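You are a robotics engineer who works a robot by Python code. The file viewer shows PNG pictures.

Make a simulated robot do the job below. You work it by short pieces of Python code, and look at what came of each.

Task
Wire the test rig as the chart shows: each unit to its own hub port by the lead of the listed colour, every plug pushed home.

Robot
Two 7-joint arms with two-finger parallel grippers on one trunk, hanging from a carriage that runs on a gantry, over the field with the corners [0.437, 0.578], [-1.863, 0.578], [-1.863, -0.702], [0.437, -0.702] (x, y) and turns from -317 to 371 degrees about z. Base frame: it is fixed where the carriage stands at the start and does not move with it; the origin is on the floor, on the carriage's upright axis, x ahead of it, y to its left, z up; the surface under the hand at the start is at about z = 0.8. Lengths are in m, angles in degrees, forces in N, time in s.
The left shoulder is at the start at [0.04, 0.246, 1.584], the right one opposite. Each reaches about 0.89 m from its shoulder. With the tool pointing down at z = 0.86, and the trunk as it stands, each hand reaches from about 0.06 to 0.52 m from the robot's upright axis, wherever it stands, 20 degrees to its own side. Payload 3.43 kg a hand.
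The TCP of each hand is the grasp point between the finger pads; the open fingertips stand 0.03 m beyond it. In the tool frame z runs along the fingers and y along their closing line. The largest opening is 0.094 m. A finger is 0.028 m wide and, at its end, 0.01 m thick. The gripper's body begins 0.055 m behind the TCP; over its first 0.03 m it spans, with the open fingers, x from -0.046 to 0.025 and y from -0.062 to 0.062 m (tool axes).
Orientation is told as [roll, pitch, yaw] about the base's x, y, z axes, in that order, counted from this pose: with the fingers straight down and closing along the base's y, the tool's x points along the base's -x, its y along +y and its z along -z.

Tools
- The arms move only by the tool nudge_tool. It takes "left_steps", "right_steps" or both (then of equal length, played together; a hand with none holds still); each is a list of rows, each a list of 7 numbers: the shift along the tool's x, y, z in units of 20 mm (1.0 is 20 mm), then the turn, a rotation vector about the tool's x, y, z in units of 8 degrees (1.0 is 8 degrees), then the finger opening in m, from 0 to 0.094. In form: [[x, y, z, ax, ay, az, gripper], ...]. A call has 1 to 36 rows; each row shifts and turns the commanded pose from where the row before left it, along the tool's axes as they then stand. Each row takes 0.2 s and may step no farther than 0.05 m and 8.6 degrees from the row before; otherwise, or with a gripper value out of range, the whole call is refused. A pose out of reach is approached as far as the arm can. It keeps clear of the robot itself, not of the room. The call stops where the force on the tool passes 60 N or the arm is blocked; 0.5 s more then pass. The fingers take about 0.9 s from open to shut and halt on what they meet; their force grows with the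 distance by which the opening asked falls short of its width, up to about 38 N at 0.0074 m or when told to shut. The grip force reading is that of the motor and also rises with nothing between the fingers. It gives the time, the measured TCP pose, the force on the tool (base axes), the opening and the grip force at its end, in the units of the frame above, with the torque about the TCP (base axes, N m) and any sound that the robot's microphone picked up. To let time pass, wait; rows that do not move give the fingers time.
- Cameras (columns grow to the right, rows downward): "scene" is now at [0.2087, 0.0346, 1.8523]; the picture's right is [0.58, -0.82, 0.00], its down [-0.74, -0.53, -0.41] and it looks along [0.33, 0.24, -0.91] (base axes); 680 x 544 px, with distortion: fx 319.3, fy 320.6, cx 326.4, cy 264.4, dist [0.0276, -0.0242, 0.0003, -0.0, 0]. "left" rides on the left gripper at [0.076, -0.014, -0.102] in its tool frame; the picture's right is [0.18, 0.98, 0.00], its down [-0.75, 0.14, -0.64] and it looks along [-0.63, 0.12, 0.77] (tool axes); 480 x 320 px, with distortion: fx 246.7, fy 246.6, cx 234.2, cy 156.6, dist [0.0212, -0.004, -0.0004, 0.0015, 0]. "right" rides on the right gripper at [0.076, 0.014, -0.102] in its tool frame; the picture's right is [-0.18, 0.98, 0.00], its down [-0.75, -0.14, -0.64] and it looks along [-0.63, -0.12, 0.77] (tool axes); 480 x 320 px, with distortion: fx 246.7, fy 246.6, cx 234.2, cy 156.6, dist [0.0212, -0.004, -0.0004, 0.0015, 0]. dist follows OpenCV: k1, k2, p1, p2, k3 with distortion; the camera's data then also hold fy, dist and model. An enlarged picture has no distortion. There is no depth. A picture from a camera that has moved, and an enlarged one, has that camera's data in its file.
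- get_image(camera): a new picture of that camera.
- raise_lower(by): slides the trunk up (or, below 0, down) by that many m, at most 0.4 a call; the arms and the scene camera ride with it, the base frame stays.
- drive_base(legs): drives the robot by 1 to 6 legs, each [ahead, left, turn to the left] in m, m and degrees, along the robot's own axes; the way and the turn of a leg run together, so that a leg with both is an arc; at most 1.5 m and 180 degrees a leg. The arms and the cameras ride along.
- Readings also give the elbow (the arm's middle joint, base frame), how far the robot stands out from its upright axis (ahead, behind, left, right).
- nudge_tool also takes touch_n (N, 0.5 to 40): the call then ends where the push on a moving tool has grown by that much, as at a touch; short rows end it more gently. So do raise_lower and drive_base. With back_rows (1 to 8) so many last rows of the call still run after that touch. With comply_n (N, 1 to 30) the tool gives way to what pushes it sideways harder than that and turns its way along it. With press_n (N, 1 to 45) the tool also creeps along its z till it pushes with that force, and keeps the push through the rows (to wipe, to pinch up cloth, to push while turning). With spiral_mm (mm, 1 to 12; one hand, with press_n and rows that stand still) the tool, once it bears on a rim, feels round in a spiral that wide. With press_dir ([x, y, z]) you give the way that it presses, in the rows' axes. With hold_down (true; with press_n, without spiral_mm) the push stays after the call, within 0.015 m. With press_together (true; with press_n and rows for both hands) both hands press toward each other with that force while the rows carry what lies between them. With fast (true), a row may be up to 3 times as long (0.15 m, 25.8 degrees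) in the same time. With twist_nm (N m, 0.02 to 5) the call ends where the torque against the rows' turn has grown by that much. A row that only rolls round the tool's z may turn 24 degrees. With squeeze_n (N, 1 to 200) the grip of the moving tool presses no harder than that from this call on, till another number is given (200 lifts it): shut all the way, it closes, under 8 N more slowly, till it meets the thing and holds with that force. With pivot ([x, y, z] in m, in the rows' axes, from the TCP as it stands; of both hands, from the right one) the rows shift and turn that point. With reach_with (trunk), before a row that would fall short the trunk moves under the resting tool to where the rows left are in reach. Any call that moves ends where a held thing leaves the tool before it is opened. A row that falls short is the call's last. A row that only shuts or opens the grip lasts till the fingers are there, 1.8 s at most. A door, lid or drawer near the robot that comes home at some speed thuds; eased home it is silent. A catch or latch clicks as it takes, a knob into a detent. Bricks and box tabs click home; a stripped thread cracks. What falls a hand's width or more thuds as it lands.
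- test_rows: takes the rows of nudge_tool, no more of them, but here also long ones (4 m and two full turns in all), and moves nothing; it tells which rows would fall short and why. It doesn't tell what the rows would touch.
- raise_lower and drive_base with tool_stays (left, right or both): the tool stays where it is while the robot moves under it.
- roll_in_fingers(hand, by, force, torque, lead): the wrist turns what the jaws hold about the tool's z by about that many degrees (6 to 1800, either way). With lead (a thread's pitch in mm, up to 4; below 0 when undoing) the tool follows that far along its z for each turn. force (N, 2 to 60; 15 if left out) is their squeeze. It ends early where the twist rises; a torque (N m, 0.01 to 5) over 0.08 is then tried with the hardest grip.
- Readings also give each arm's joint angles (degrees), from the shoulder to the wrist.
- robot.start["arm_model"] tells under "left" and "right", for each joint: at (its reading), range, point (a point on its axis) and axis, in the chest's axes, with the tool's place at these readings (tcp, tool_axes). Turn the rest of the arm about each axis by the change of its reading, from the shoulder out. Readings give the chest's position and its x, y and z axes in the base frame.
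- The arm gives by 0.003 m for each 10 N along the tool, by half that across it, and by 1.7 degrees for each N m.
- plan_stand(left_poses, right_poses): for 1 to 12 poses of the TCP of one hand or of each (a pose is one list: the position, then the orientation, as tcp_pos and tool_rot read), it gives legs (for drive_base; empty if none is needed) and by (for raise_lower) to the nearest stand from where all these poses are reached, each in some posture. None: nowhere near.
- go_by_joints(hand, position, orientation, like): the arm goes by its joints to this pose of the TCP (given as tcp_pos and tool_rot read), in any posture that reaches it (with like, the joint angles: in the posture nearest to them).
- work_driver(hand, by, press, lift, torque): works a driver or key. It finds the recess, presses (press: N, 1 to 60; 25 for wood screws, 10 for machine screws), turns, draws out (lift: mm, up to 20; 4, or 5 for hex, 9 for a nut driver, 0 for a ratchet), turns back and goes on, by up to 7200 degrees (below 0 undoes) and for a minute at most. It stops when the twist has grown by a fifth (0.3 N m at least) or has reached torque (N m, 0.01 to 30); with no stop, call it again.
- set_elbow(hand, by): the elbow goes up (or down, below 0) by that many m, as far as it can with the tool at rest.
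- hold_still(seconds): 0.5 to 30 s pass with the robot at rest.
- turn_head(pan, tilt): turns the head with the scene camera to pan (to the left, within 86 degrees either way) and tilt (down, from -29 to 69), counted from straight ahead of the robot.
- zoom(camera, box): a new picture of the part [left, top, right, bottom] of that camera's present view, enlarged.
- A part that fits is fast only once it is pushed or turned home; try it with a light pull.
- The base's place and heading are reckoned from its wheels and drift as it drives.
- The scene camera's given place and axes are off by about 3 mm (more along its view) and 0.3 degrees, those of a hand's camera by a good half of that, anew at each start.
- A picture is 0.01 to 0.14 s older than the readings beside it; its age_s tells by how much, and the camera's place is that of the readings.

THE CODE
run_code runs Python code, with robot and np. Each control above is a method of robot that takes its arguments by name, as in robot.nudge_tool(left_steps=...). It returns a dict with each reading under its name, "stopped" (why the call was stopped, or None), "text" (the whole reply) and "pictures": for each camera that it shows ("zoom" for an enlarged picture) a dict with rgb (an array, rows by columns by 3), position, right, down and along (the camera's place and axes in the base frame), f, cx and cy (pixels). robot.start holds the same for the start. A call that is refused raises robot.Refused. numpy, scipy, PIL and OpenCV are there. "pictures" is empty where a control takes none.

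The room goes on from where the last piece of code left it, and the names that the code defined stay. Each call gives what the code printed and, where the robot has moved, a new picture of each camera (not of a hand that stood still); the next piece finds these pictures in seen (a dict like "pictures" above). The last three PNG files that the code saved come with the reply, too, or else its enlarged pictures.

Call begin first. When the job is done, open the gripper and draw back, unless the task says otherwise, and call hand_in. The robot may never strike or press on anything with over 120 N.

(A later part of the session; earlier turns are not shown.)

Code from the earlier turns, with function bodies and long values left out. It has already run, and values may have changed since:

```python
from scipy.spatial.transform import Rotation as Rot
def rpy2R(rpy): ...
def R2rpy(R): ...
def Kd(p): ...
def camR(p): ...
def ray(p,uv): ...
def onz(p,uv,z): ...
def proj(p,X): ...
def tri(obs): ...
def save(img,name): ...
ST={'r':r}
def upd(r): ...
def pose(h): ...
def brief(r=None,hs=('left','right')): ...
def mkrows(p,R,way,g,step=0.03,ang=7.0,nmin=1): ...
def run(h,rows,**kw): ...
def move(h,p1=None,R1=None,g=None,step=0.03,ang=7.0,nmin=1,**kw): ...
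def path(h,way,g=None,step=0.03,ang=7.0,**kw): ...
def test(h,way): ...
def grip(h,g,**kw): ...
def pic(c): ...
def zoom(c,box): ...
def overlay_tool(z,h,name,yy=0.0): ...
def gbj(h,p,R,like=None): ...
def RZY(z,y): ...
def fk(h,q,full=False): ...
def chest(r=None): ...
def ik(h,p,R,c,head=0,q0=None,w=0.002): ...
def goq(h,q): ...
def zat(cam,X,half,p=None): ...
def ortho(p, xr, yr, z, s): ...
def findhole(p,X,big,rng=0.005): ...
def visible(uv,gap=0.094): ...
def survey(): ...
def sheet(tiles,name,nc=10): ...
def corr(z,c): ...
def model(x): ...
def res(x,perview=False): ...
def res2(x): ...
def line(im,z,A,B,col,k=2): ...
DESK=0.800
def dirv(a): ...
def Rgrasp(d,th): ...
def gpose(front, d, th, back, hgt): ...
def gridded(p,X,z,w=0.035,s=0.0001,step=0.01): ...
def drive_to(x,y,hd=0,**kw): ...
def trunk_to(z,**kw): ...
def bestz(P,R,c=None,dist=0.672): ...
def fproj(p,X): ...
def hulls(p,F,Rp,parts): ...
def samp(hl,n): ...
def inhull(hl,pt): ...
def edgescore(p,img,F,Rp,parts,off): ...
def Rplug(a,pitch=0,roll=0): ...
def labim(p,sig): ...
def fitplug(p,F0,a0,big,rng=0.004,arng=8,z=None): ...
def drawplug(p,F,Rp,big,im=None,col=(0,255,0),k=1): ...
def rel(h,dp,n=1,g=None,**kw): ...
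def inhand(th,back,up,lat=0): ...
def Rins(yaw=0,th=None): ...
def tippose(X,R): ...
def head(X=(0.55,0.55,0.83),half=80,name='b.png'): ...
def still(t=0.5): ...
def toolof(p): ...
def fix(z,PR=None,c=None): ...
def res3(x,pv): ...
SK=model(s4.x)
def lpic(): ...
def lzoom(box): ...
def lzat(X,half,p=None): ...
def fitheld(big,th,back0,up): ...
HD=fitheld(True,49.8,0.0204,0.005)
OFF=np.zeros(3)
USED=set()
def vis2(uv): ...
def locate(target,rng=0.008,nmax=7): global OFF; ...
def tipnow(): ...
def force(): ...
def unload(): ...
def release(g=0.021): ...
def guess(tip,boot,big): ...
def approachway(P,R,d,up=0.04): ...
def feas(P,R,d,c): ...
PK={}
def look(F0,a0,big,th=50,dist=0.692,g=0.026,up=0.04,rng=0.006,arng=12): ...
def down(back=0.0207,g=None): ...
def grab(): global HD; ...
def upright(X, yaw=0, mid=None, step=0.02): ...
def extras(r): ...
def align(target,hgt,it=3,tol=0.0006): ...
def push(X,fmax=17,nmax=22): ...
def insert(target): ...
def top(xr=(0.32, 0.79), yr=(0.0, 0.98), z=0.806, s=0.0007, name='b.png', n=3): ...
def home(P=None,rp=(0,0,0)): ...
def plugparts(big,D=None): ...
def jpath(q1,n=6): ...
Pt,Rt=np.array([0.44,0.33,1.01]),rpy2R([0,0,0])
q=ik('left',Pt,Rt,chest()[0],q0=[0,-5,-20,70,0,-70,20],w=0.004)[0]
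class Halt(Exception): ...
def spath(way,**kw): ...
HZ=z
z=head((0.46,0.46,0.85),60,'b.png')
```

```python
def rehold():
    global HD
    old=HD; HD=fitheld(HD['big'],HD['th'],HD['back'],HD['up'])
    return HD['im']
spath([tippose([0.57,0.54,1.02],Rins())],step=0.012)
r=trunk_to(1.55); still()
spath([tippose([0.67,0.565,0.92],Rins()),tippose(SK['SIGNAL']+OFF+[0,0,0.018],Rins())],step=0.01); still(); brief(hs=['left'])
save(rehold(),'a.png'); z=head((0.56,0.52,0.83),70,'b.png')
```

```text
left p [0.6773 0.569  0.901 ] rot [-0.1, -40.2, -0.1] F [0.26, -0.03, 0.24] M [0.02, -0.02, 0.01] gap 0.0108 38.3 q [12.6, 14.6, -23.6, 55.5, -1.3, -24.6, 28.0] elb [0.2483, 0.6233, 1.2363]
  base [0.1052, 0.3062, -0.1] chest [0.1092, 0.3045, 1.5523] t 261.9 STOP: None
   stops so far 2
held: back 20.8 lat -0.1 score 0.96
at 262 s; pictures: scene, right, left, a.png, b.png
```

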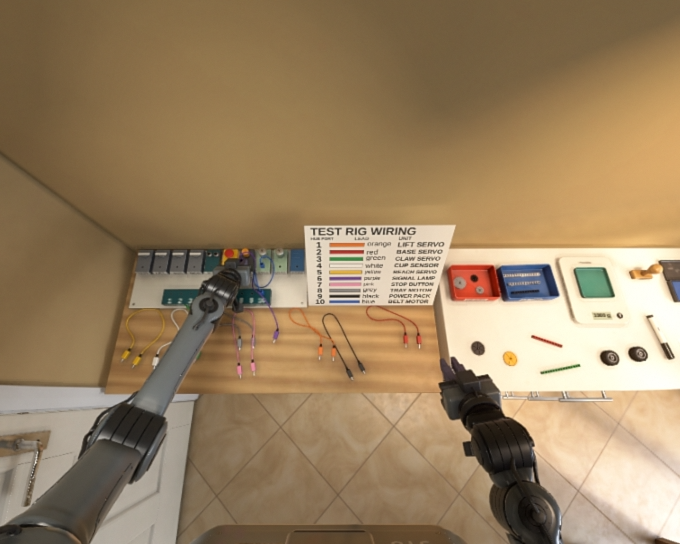

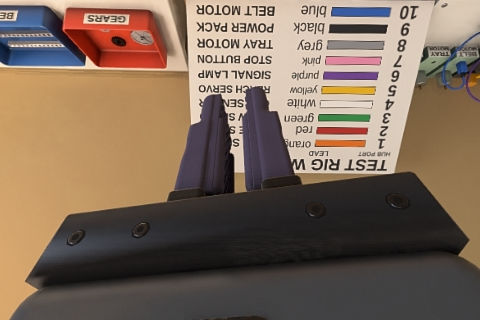

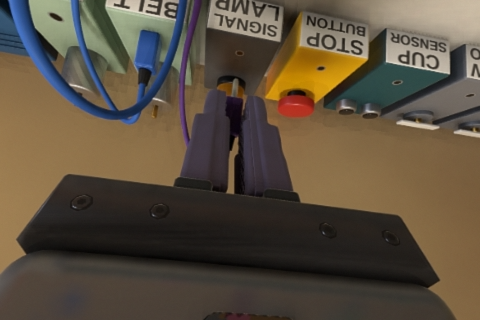

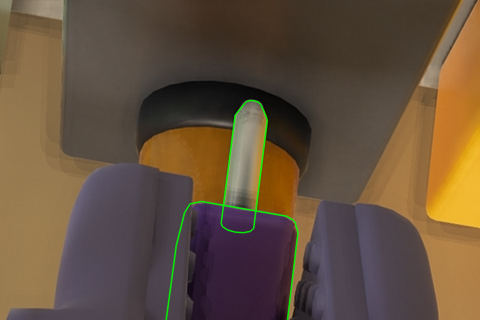

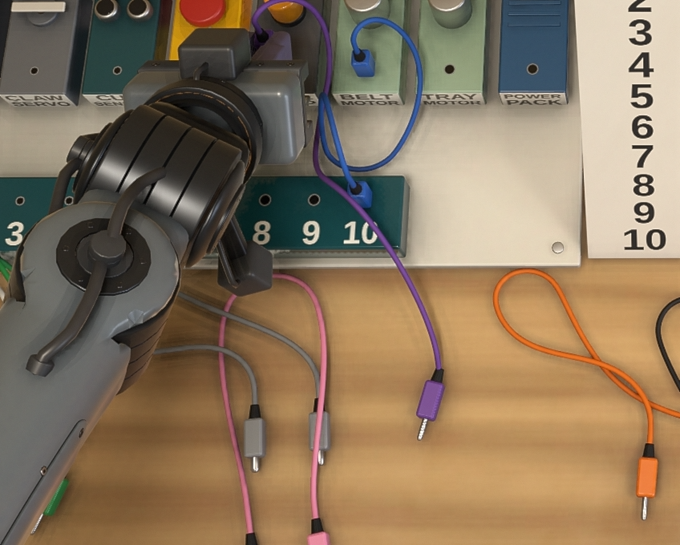

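```python
def insert(target):
    X,e=align(target,0.004,tol=0.0005); ims=[lzoom([194,45,274,98])['rgb']]
    if np.linalg.norm(e[:2])>0.001: print('not lined up'); save(ims[0],'a.png'); return False
    r=rel('left',[e[0]*0.7,e[1]*0.7,-0.007+e[2]],n=6,touch_n=4); r=still(); print('tip-X',(tipnow()-X)*1000,force())
    ims.append(lzoom([194,45,274,98])['rgb']); PK['X']=X
    ok=push(X,nmax=26)
    ims.append(lzoom([194,55,274,108])['rgb']); save(np.hstack(ims),'a.png'); print('OK' if ok else 'NOT HOME'); return ok
ok=insert('SIGNAL')
```

```text
located by [('SIGNAL', 0.08), ('STOP', 0.09), ('CUP', 0.13), ('TRAY', 0.17), ('CLAW', 0.23)] OFF [-0.7696 -0.3574  0.5281]
  err mm [ -1.3499  -0.0642 -13.712 ]
located by [('SIGNAL', 0.05), ('STOP', 0.07), ('CUP', 0.2), ('TRAY', 0.33)] OFF [ 0.4492  0.1428 -0.0194]
  err mm [0.159  1.0714 0.5222]
located by [('SIGNAL', 0.17), ('STOP', 0.03), ('CUP', 0.14), ('TRAY', 0.41), ('CLAW', 0.35)] OFF [-0.5896  0.0279  0.3294]
  err mm [ 0.3686 -0.3768 -0.432 ]
located by [('SIGNAL', 0.19), ('STOP', 0.14), ('CUP', 0.1), ('CLAW', 0.25)] OFF [-0.5692 -0.0118  0.2365]
  err mm [ 0.2996 -0.3326 -0.5081]
tip-X [ 1.1706  0.4253 -3.9047] [ 0.96 -0.16  1.89]
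6.0:(1,-0,3) 6.4:(1,-0,3) 7.8:(-0,-0,4) 8.2:(1,0,5) 9.3:(-0,1,6) 11.3:(-2,0,9) 11.1:(-2,0,10) 13.3:(-1,0,8) 13.6:(-1,-1,8)* 14.1:(-2,0,10) 14.0:(-4,0,14) 13.7:(-5,-1,19)
heard [('heard', 'snap')] depth 13.7 of 14.0 gap 0.0108
OK
at 279 s; pictures: scene, left, a.png
```

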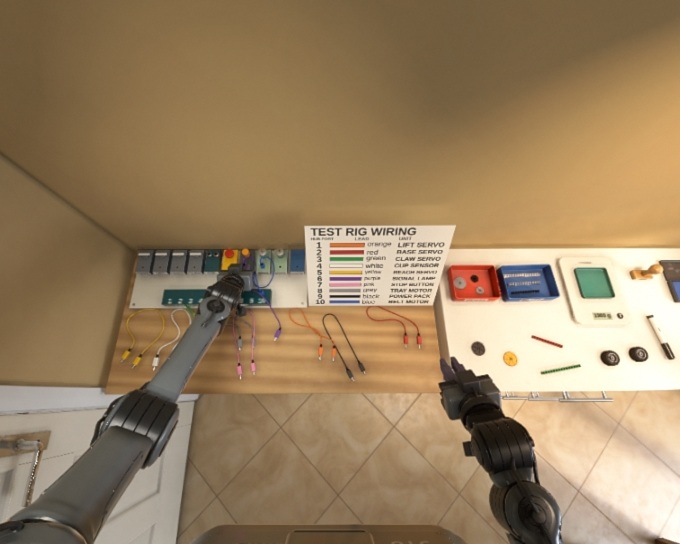

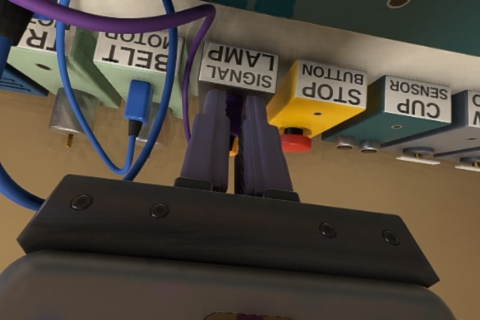

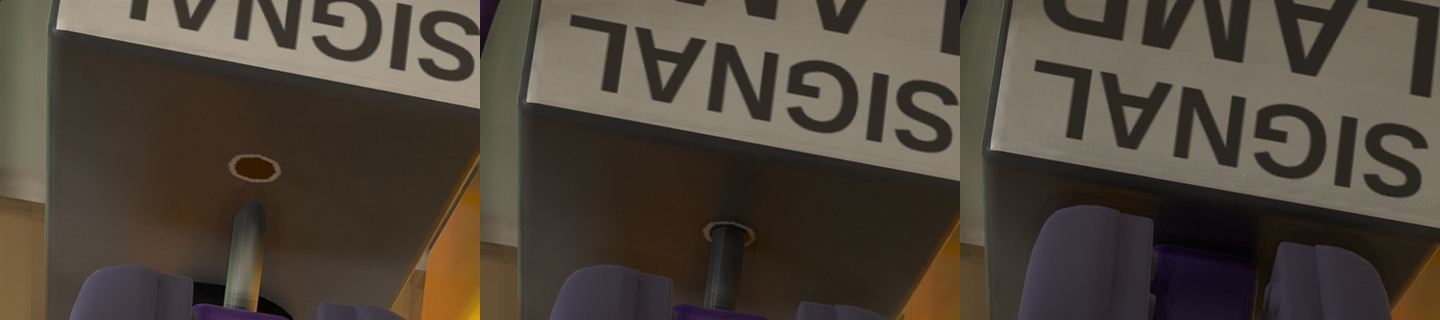

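```python
def after(target,y,x=0.50,rp=(0,10,0),z=0.96):
    USED.add(target); release(); im=lzat(SK[target]+[0,0,0.012],60)['rgb']
    P,R=pose('left'); spath([(P+[-0.02,0,0.05],R),([x,y,z+0.02],rpy2R([0,-10,0]))],g=0.06)
    move('left',[x,y,z],rpy2R(rp)); still(); brief(hs=['left']); save(im,'a.png')
def plan(X,w=0.07,name='b.png'):
    p=lpic(); z=lzat([X[0],X[1],0.806],min(240,w*1.6*246/np.linalg.norm(np.r_[X[:2],0.806]-p['position'])*1.3),p)
    save(gridded(z,X,0.806,w=w,s=w/330,step=0.02),name)
after('SIGNAL',0.46,x=0.53); plan([0.47,0.46])
```

```text
unloaded [3.52 0.21 0.96]
left p [0.5301 0.4623 0.9611] rot [-0.2, 10.2, -0.2] F [0.09, 0.0, -0.11] M [-0.03, -0.01, 0.04] gap 0.0598 0.0 q [6.4, -3.2, -5.0, 76.9, -21.6, -94.0, 27.2] elb [0.2152, 0.5249, 1.216]
  base [0.1052, 0.3062, -0.1] chest [0.1091, 0.3036, 1.5494] t 288.1 STOP: None
   stops so far 2
at 288 s; pictures: scene, left, a.png, b.png
```

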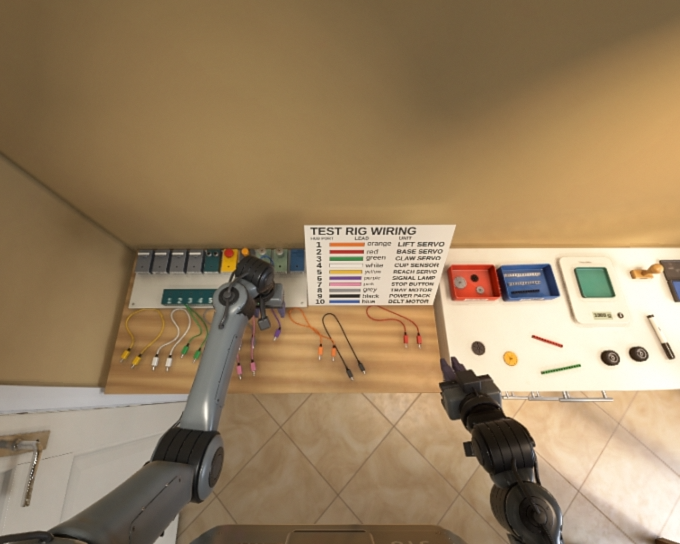

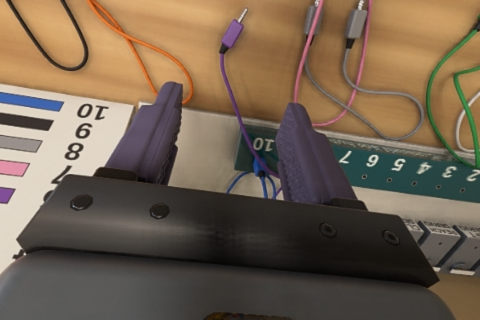

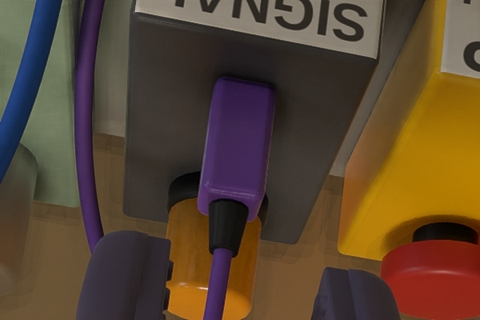

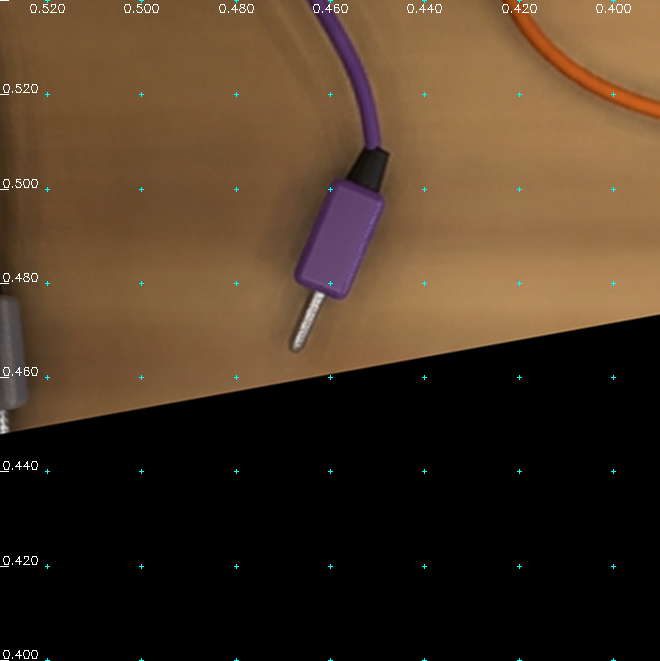

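```python
def vpose(F,a,hgt):
    d=dirv(a); R=Rgrasp(d,0); return np.r_[(np.array(F)-d*0.012)[:2],DESK+0.03+hgt],R
def shift(F0,a0,F1,a1,big,g=0.026,lift=0.008,via=None):
    P,R=vpose(F0,a0,0.045); spath([(P,R)],g=g,step=0.025); still()
    z=lzat(F0-dirv(a0)*0.01,56); F,a,sc=fitplug(z,F0,a0,big,rng=0.004); print('fit',F,round(a,1),round(sc,2)); save(drawplug(z,F,Rplug(a),big),'a.png')
    if np.linalg.norm((F-F0)[:2])>0.006: F,a=F0,a0
    P,R=vpose(F,a,0.002); spath([(P+[0,0,0.018],R)],step=0.015); spath([(P,R)],step=0.005,touch_n=6)
    r=grip('left',0.0); r=still(); print('gap',r['left_finger_gap'])
    if r['left_finger_gap']<0.008: raise Halt('no plug')
    P1,R1=vpose(F1,a1,0.002)
    way=[(P+[0,0,lift],R)]+([] if via is None else [(np.array(via),R)])+[(P1+[0,0,lift],R1)]
    r=path('left',way,step=0.005,ang=4,touch_n=4); r=still(); print('pull',force())
    p_,R_=pose('left'); r=move('left',np.r_[p_[:2],P1[2]-0.0005],R_,step=0.003); still()
    grip('left',g); r=rel('left',[0,0,0.05],n=4); still()
    d=R_[:,0]; a2=np.degrees(np.arctan2(d[1],d[0]))%360
    return np.r_[(p_+d*0.012)[:2],0.806],a2
F0,a0=guess((0.4655,0.4675),(0.5085,0.450),False)
F0,a0=shift(F0,a0,np.array([0.418,0.455,0.806]),192,False); print(F0,a0); brief(hs=['left'])
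z=head((0.56,0.52,0.83),70,'b.png')
```

```text
fit [0.4787 0.462  0.806 ] 157.2 2.58
gap 0.0109
pull [ 0.05 -0.1   0.39]
[0.4184 0.4544 0.806 ] 192.4
left p [0.4294 0.4561 0.8811] rot [0.1, -0.1, 12.4] F [-0.22, -0.11, 0.34] M [-0.02, 0.0, -0.07] gap 0.0257 0.1 q [-10.8, 5.3, -19.0, 84.1, -4.0, -72.1, 36.0] elb [0.1147, 0.572, 1.2116]
  base [0.1052, 0.3062, -0.1] chest [0.1091, 0.3036, 1.5494] t 301.7 STOP: None
   stops so far 2
at 302 s; pictures: scene, left, a.png, b.png
```

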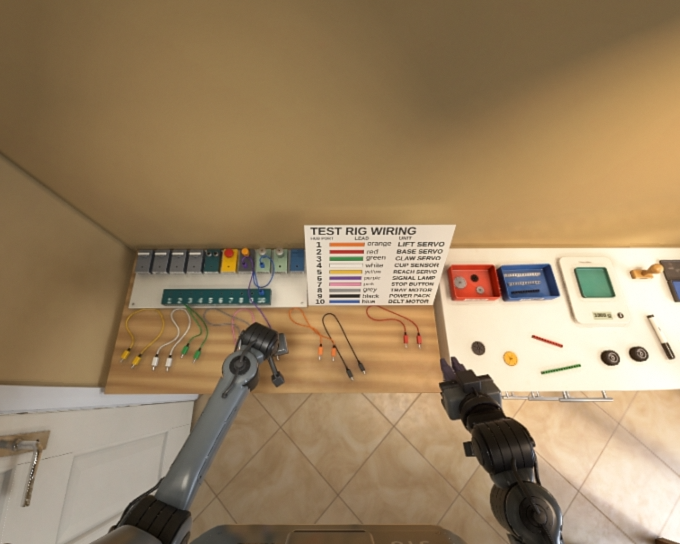

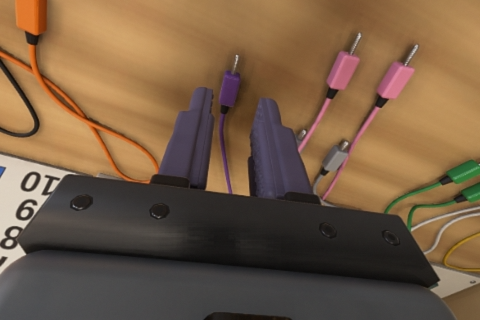

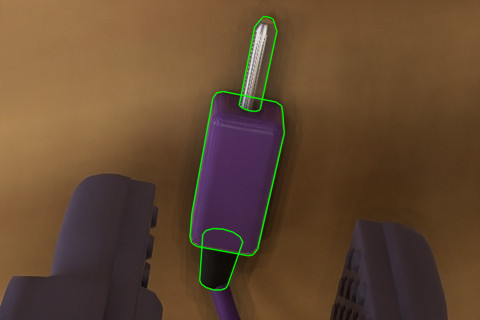

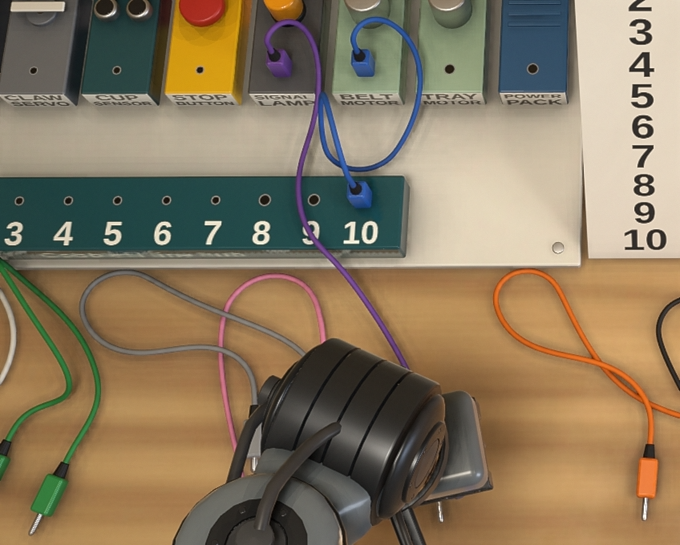

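```python
def pick(F0,a0,big,**kw):
    if not look(F0,a0,big,**kw): raise Halt('look')
    if PK['sc']<1.7: raise Halt('poor fit')
    if not down(): raise Halt('down')
    grab()
    if not 0.0098<ST['r']['left_finger_gap']<0.0118: raise Halt('gap')
pick(F0,a0,False)
```

```text
left p [0.453  0.4642 0.8703] rot [0.2, 49.8, 12.5] F [0.32, 0.15, -0.15] M [0.01, 0.01, 0.02] gap 0.0257 0.0 q [25.3, -6.3, 10.4, 28.8, -9.7, -102.7, 21.0] elb [0.3191, 0.5176, 1.2285]
  base [0.1052, 0.3062, -0.1] chest [0.11, 0.3052, 1.52] t 305.6 STOP: None
   stops so far 2
fit [0.423 0.455 0.806] 189.0 2.47
corner [0.4427 0.4584 0.8007] F [-0.06 -0.16  0.24] touch
fit [0.423  0.4549 0.8067] 189.0 2.29 back 20.1 side -0.2
gap 0.0107 38.0 [ 0.11  0.25 -0.53]
gap 0.0107 [ 0.23 -0.19  0.08] th 50.000073225198754
held: back 20.4 lat 0.1 score 0.85
at 314 s; pictures: scene, right, left, a.png, b.png, c.png
```

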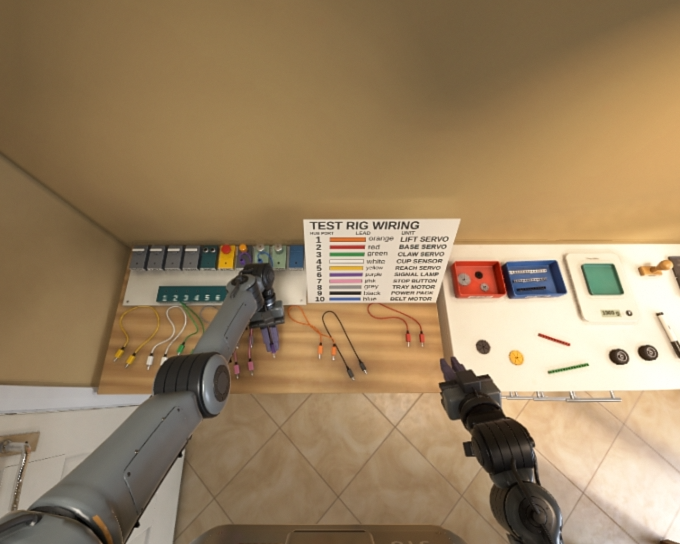

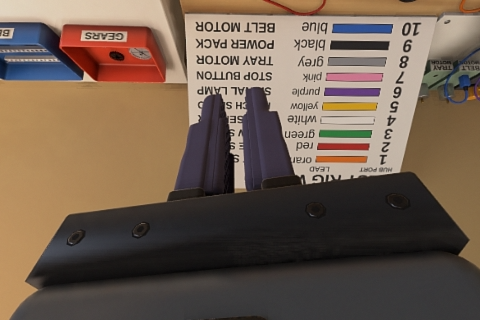

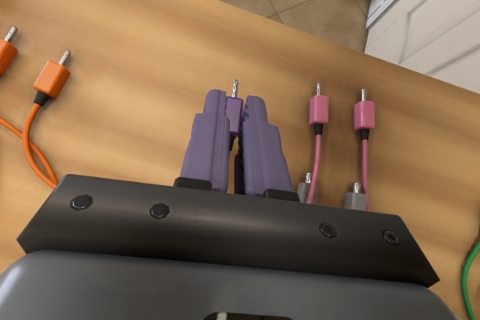

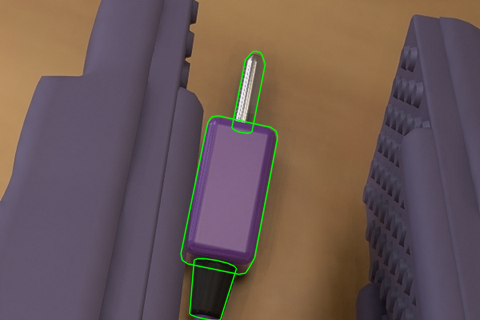

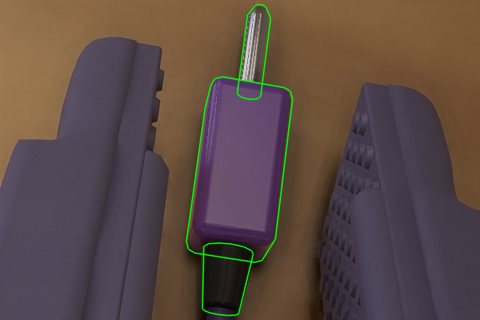

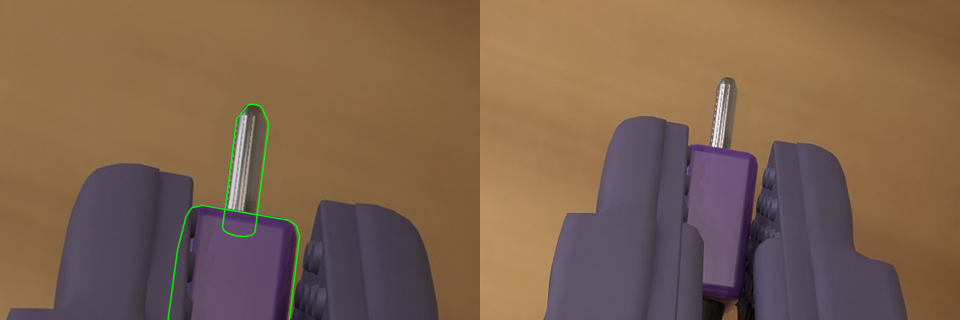

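```python
def upright(X,yaw=0,step=0.02):
    P,R=pose('left'); t0=tipnow(); R1=Rins(yaw); X=np.array(X,float)
    def mk(t0,R):
        w=Rot.from_matrix(R.T@R1).as_rotvec(); way=[]
        for k in (0.25,0.5,0.75,1.0):
            Rk=R@Rot.from_rotvec(w*k).as_matrix(); t=t0+(X-t0)*k; t[2]=t0[2]+(X[2]-t0[2])*k
            way.append((t-Rk@HD['tip'],Rk))
        return way
    # first tip the tool back to nearly straight down by the joints, away from the wrist's singular pose
    Rm=rpy2R([0,5,R2rpy(R)[2]*0.6+yaw*0.4]); tm=t0+(X-t0)*0.45; tm[2]=max(t0[2]+0.035,min(tm[2],t0[2]+0.07)); Pm=tm-Rm@HD['tip']
    q0=np.array(ST['r']['left_joint angles']); q=ik('left',Pm,Rm,chest()[0],q0=[0,q0[1],q0[2]*0.5-5,70,0,-70,10],w=0.004)
    if q[1]>0.001: raise Halt('ik')
    c,Rc=chest(); zs=[]
    for k in np.linspace(0,1,9):
        p_,R_=fk('left',q0+(q[0]-q0)*k); zs.append(c+Rc@(p_+R_@HD['tip']))
    zs=np.array(zs); print('tip min z on the way %.3f'%zs[:,2].min())
    if zs[:,2].min()<0.822:
        upd(robot.raise_lower(by=float(0.826-zs[:,2].min()))); Pm=Pm+[0,0,0.826-zs[:,2].min()]
    gbj('left',Pm,Rm,like=q[0]); still()
    spath(mk(tipnow(),pose('left')[1]),step=step,ang=6); still()
def tohub(n,via=None,yaw=0):
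    X=SK[n]+OFF
    upright(via if via is not None else [X[0]-0.07,X[1],0.95],yaw)
    spath([tippose(X+[0.018,0,0.13],Rins(yaw)),tippose(X+[0.018,0,0.05],Rins(yaw)),tippose(X+[0,0,0.018],Rins(yaw))],step=0.01); still(); brief(hs=['left'])
    save(rehold(),'a.png'); head((0.63,X[1],0.83),60,'b.png')
tohub('h6',via=[0.53,0.59,0.95])
```

```text
tip min z on the way 0.826
left p [0.5843 0.6363 0.8987] rot [0.0, -40.1, 0.2] F [-0.13, 0.32, -0.15] M [-0.01, 0.0, 0.03] gap 0.0107 37.5 q [-8.6, 6.3, 8.7, 80.3, -12.2, -31.7, 5.7] elb [0.1303, 0.5895, 1.1822]
  base [0.1052, 0.3062, -0.1] chest [0.1085, 0.3041, 1.5193] t 324.8 STOP: None
   stops so far 2
held: back 20.5 lat -0.1 score 0.85
at 325 s; pictures: scene, left, a.png, b.png
```

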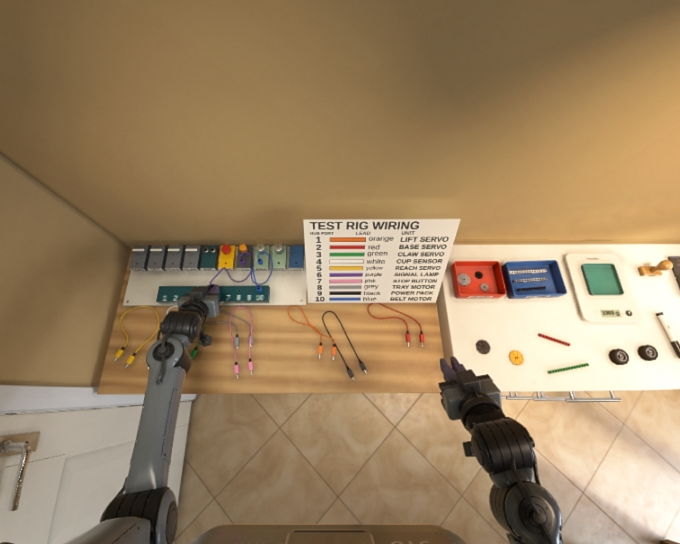

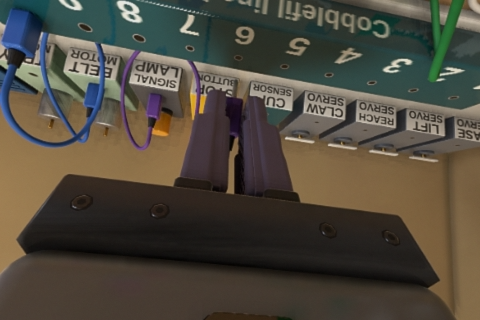

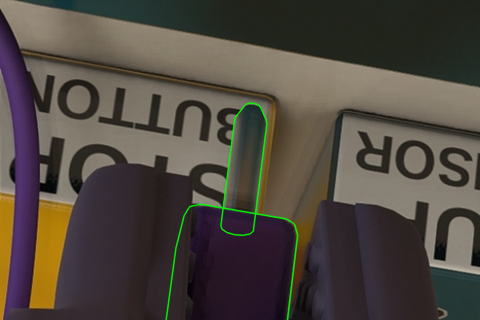

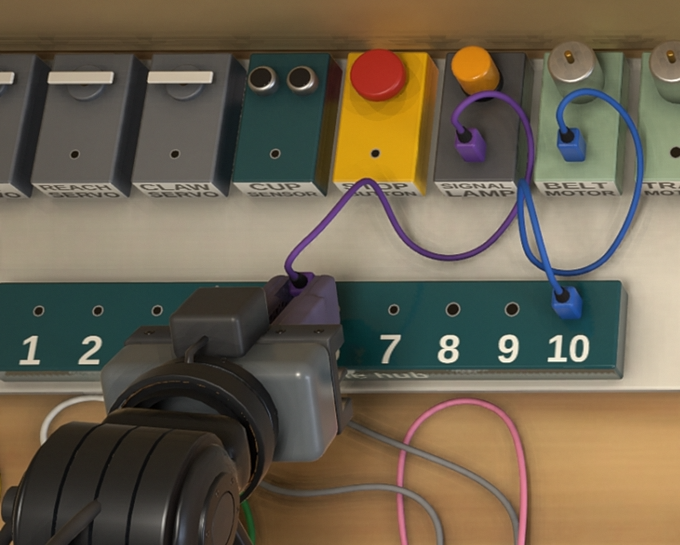

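```python
def done(target):
    USED.add(target); release(); im=lzat(SK[target]+[0,0,0.012],70)['rgb']; save(im,'c.png')
    P,R=pose('left'); spath([(P+[-0.025,0,0.05],R)],touch_n=5); still()
if insert('h6'): done('h6')
```

```text
located by [('h6', 0.02), ('h7', 0.02), ('h5', 0.03), ('h8', 0.02), ('h4', 0.05), ('h9', 0.03), ('h3', 0.05)] OFF [ 0.5188 -0.9179 -0.3384]
  err mm [  1.8435  -0.2896 -12.642 ]
located by [('h6', 0.21), ('h7', 0.06), ('h5', 0.2), ('h8', 0.07), ('h4', 0.09), ('h9', 0.19), ('h3', 0.16)] OFF [0.8037 0.2027 1.0432]
  err mm [-0.6394 -0.2324  0.7476]
located by [('h6', 0.07), ('h7', 0.07), ('h5', 0.08), ('h8', 0.13), ('h4', 0.11), ('h9', 0.2), ('h3', 0.21)] OFF [-0.8507 -0.5343 -0.1966]
  err mm [ 0.4545 -0.2964 -0.0703]
located by [('h6', 0.01), ('h7', 0.14), ('h5', 0.06), ('h8', 0.12), ('h4', 0.12), ('h9', 0.21), ('h3', 0.19)] OFF [-0.7457  0.551  -0.8067]
  err mm [-0.5312 -0.2339 -0.1226]
tip-X [ 1.2312  0.3339 -2.2774] [-0.7   0.39  1.26]
2.9:(-0,-0,2) 3.3:(-1,-0,3) 5.0:(0,1,2) 6.2:(-0,-0,2) 6.9:(-1,-0,4) 8.1:(-2,-0,6) 8.2:(-3,-1,9) 9.4:(-2,-1,10) 11.5:(-1,0,8) 13.4:(-0,0,8)* 13.9:(-2,0,10) 14.0:(-3,0,15) 14.0:(-4,-1,17)
heard [('heard', 'snap')] depth 14.0 of 14.0 gap 0.0107
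OK
unloaded [1.61 1.36 1.86]
at 352 s; pictures: scene, left, a.png, c.png
```

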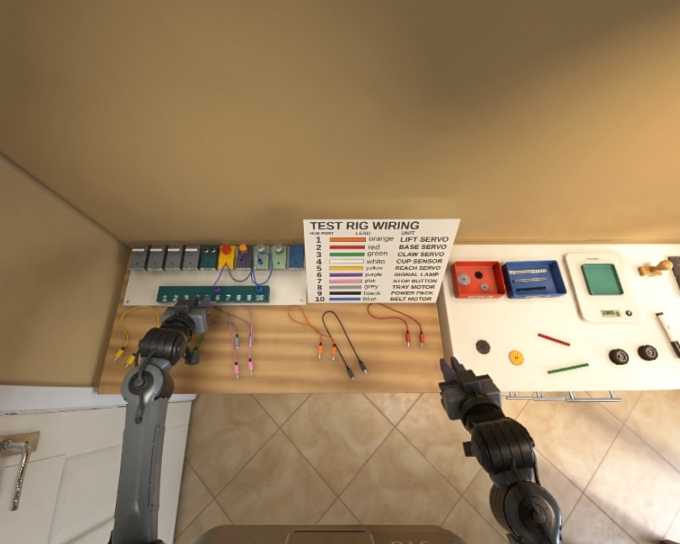

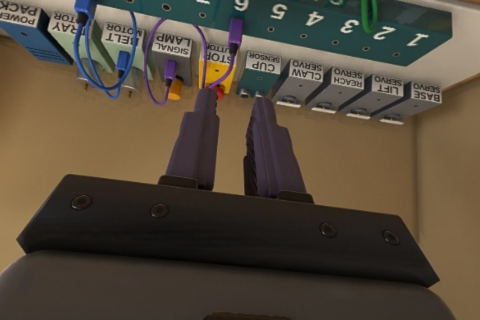

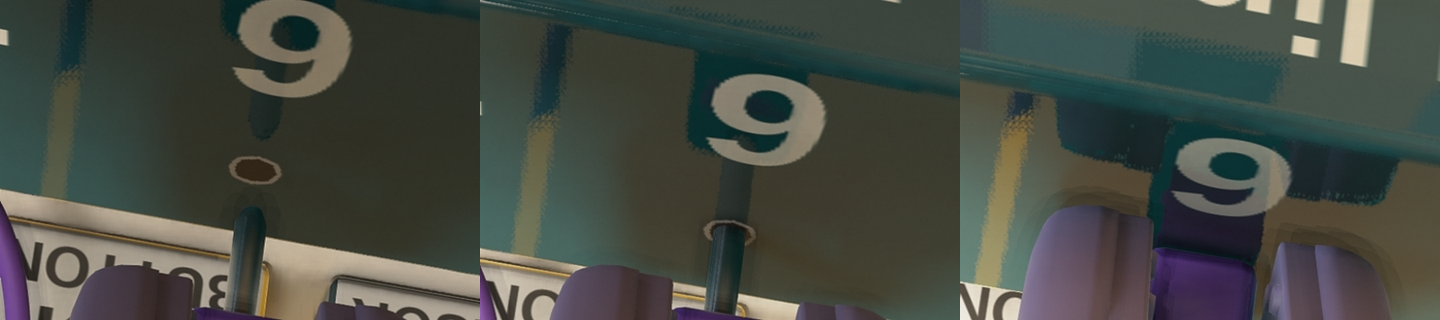

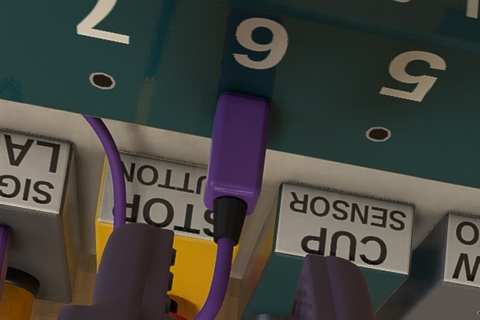

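```python
r=trunk_to(1.55)
spath([([0.42,0.55,0.97],rpy2R([0,0,0]))])
F0,a0=guess((0.365,0.518),(0.412,0.528),False)
PINKA=shift(F0,a0,np.array([0.395,0.44,0.806]),205,False,lift=0.035); print(PINKA)
spath([([0.30,0.50,1.0],rpy2R([0,-10,0]))]); still()
im=top(yr=(0.15,0.75),n=3)
```

```text
fit [0.38   0.5226 0.806 ] 192.1 2.64
gap 0.0109
pull [-0.2   0.06 -0.06]
(array([0.3952, 0.4401, 0.806 ]), np.float64(205.0))
at 373 s; pictures: scene, right, left, a.png, b.png
```

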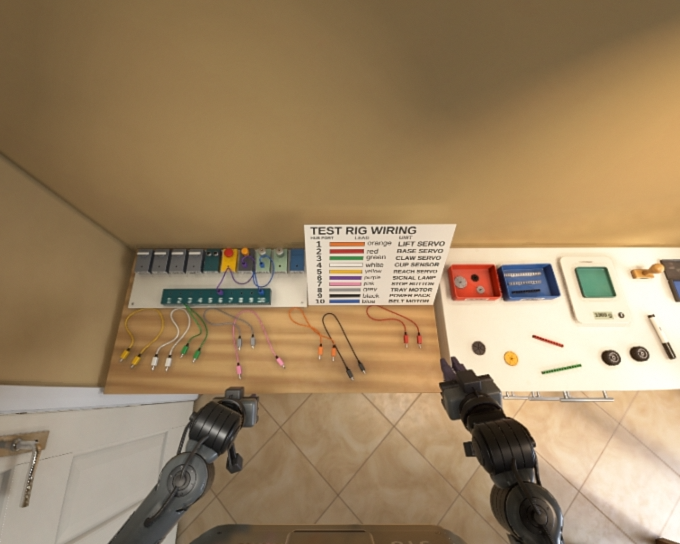

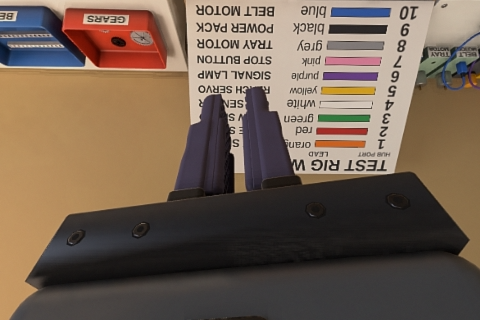

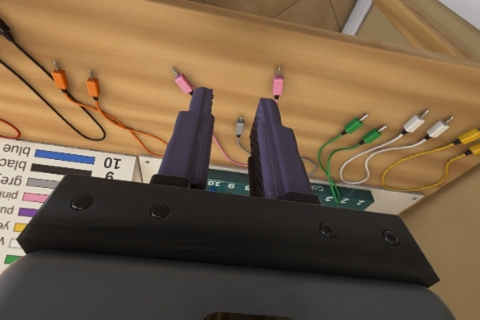

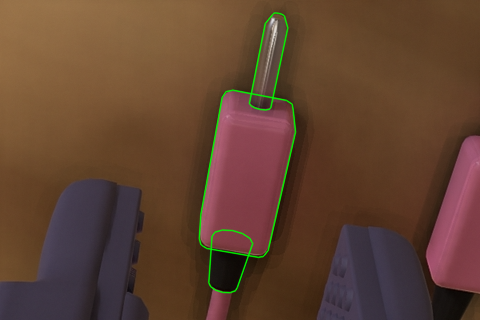

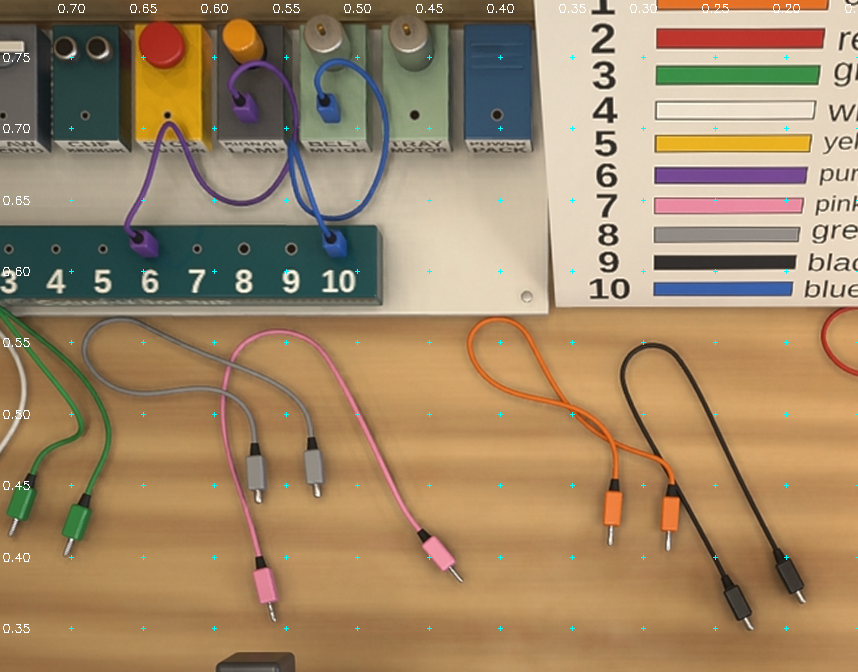

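```python
spath([([0.42,0.53,0.95],rpy2R([0,0,0]))])
F0,a0=guess((0.442,0.528),(0.484,0.532),True)
F0,a0=shift(F0,a0,np.array([0.385,0.505,0.806]),186,True,lift=0.012); print(F0,a0)
pick(F0,a0,True)
```

```text
fit [0.4532 0.5314 0.806 ] 185.5 2.5
gap 0.0107
pull [-0.12  0.18 -0.74]
[0.3844 0.5059 0.806 ] 185.7
left p [0.4189 0.5076 0.8664] rot [0.2, 50.1, 5.8] F [0.05, -0.11, -0.04] M [0.01, 0.02, -0.01] gap 0.0259 0.1 q [21.7, -2.8, 4.7, 29.1, -5.6, -100.6, 10.6] elb [0.3044, 0.5367, 1.2429]
  base [0.1052, 0.3062, -0.1] chest [0.1097, 0.3033, 1.5461] t 391.8 STOP: None
   stops so far 2
fit [0.3874 0.5055 0.806 ] 182.5 1.85
corner [0.4093 0.5079 0.8006] F [ 0.53 -0.18 -0.25] touch
fit [0.3874 0.5062 0.8065] 183.2 1.69 back 22.0 side -0.6
gap 0.0111 38.4 [-0.03  0.12  0.04]
gap 0.0111 [-0.11 -0.24 -0.43] th 49.90007348512665
held: back 20.5 lat -0.3 score 0.61
at 400 s; pictures: scene, left, a.png, b.png, c.png
```

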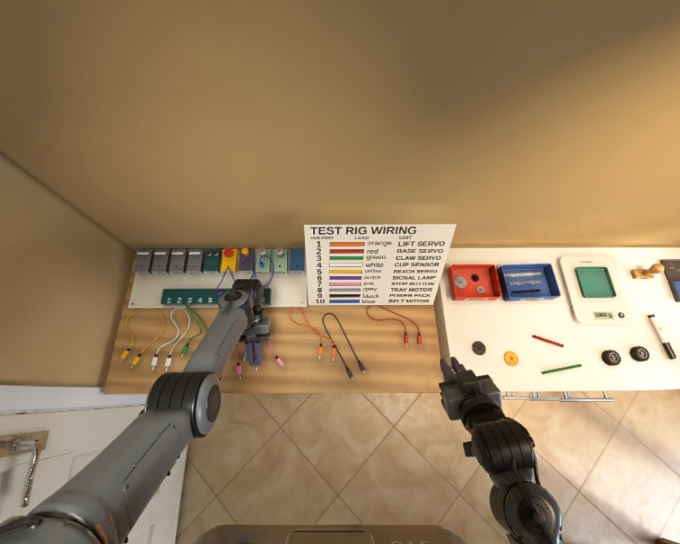

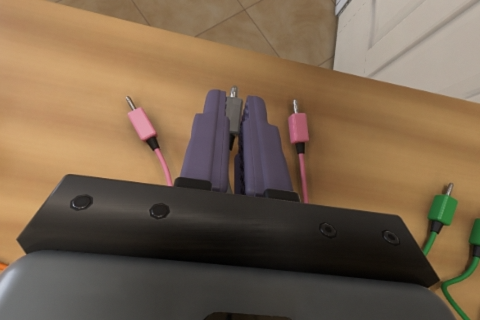

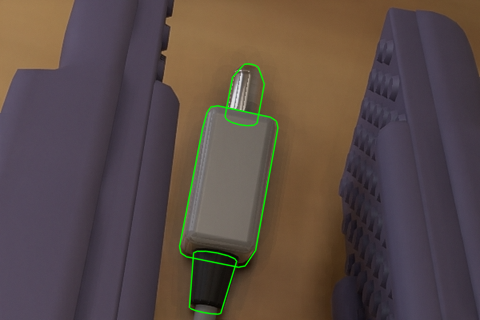

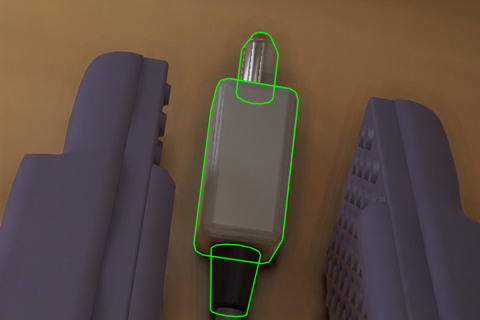

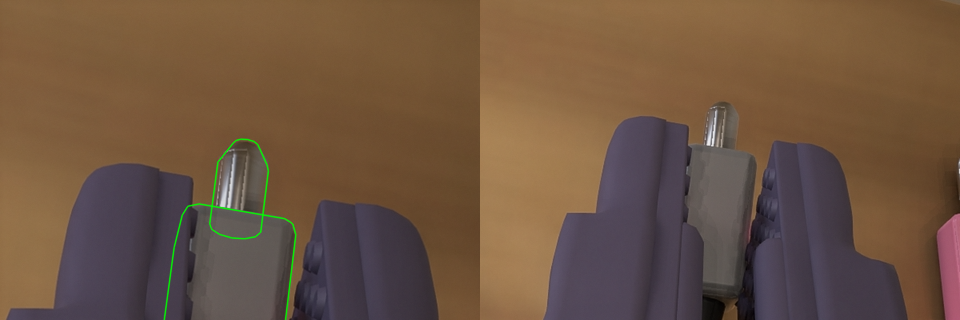

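```python
def tounit(n,via,yaw=0,zt=1.55):
    X=SK[n]+OFF
    upright(via,yaw)
    if abs(chest()[0][2]-zt)>0.02: trunk_to(zt,tool_stays='left'); still()
    spath([tippose(X+[-0.07,0,0.115],Rins(yaw)),tippose(X+[-0.012,0,0.08],Rins(yaw)),tippose(X+[0,0,0.018],Rins(yaw))],step=0.012); still(); brief(hs=['left'])
    save(rehold(),'a.png'); head((0.58,X[1],0.83),75,'b.png')
tounit('TRAY',[0.52,0.48,0.96])
```

```text
tip min z on the way 0.831
left p [0.6763 0.4581 0.8938] rot [0.0, -40.0, -0.1] F [0.2, 0.27, -0.25] M [0.01, 0.04, 0.0] gap 0.0111 38.2 q [14.7, 5.1, -31.1, 52.5, 10.0, -27.9, 25.8] elb [0.2637, 0.5624, 1.2253]
  base [0.1052, 0.3062, -0.1] chest [0.1086, 0.304, 1.5471] t 410.9 STOP: None
   stops so far 2
held: back 20.1 lat -0.1 score 0.48
at 411 s; pictures: scene, left, a.png, b.png
```

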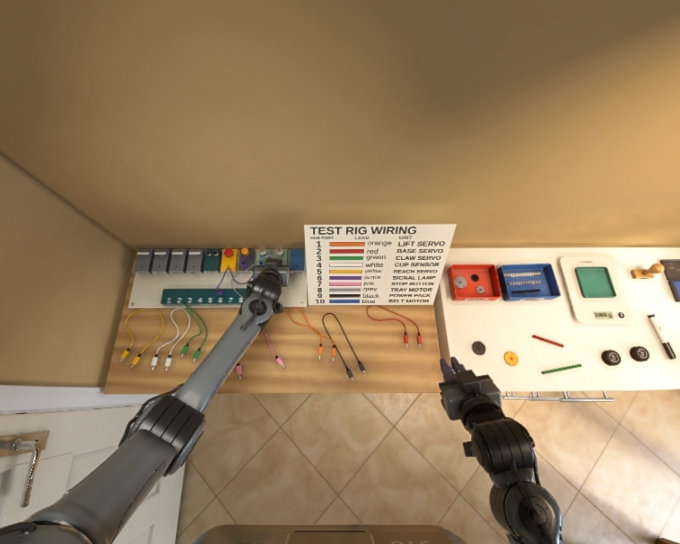

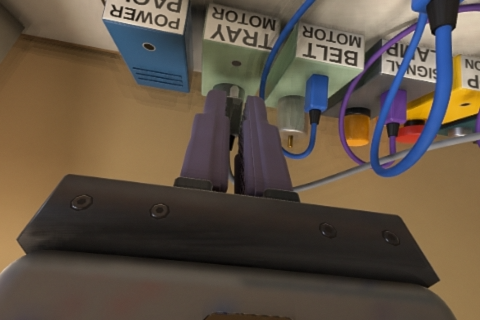

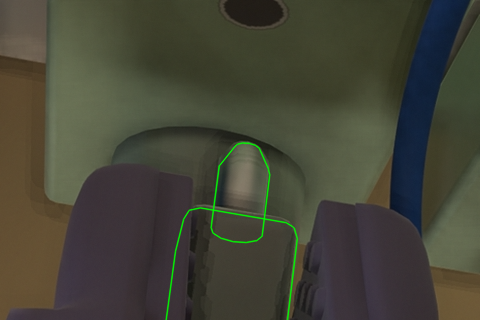

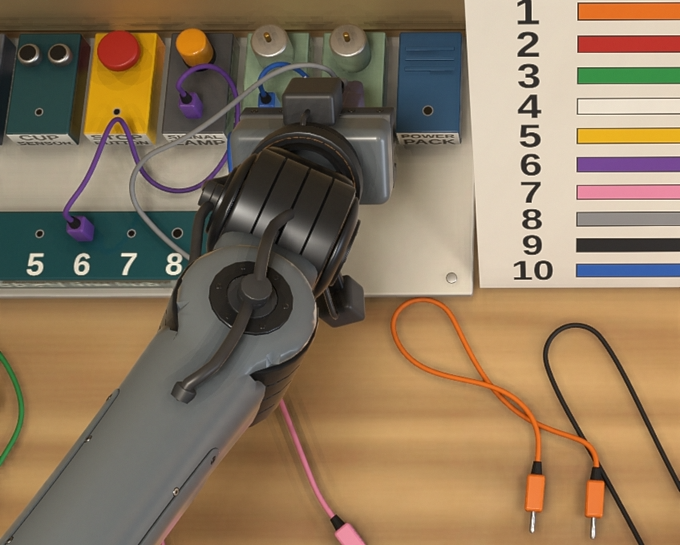

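```python
if insert('TRAY'):
    done('TRAY'); spath([([0.45,0.50,1.02],rpy2R([0,-15,0])),([0.30,0.50,1.0],rpy2R([0,-10,0]))]); still()
    im=top(yr=(0.15,0.75),n=3)
```

```text
located by [('TRAY', 0.03), ('POWER', 0.04), ('STOP', 0.02)] OFF [ 0.0185 -0.217  -0.4052]
  err mm [  0.7544  -1.1888 -12.6328]
located by [('TRAY', 0.02), ('POWER', 0.04), ('STOP', 0.02)] OFF [-0.6178 -0.7881  0.1491]
  err mm [ 0.0224 -0.2932 -0.1773]
STOPPED stopped in row 4 (left hand): the force on the tool changed by as much as was asked; the commanded pose now lies on the row's line, as far along as the tool got
tip-X [-0.4743  1.6934 -0.9086] [-2.02  0.53 -0.72]
0.9:(-2,0,1) 1.3:(-1,-0,2) 1.1:(-1,0,2) 1.7:(-1,0,4) 3.0:(-2,0,4) 4.2:(-2,1,6) 4.8:(-4,1,9) 5.0:(-3,1,10) 6.8:(-2,1,8) 8.8:(-1,0,8)* 8.7:(-1,-0,9) 8.8:(-4,-0,15) 8.7:(-5,1,18)
heard [('heard', 'snap')] depth 8.7 of 9.5 gap 0.0111
OK
unloaded [1.66 0.54 2.89]
at 439 s; pictures: scene, left, a.png, c.png, b.png
```

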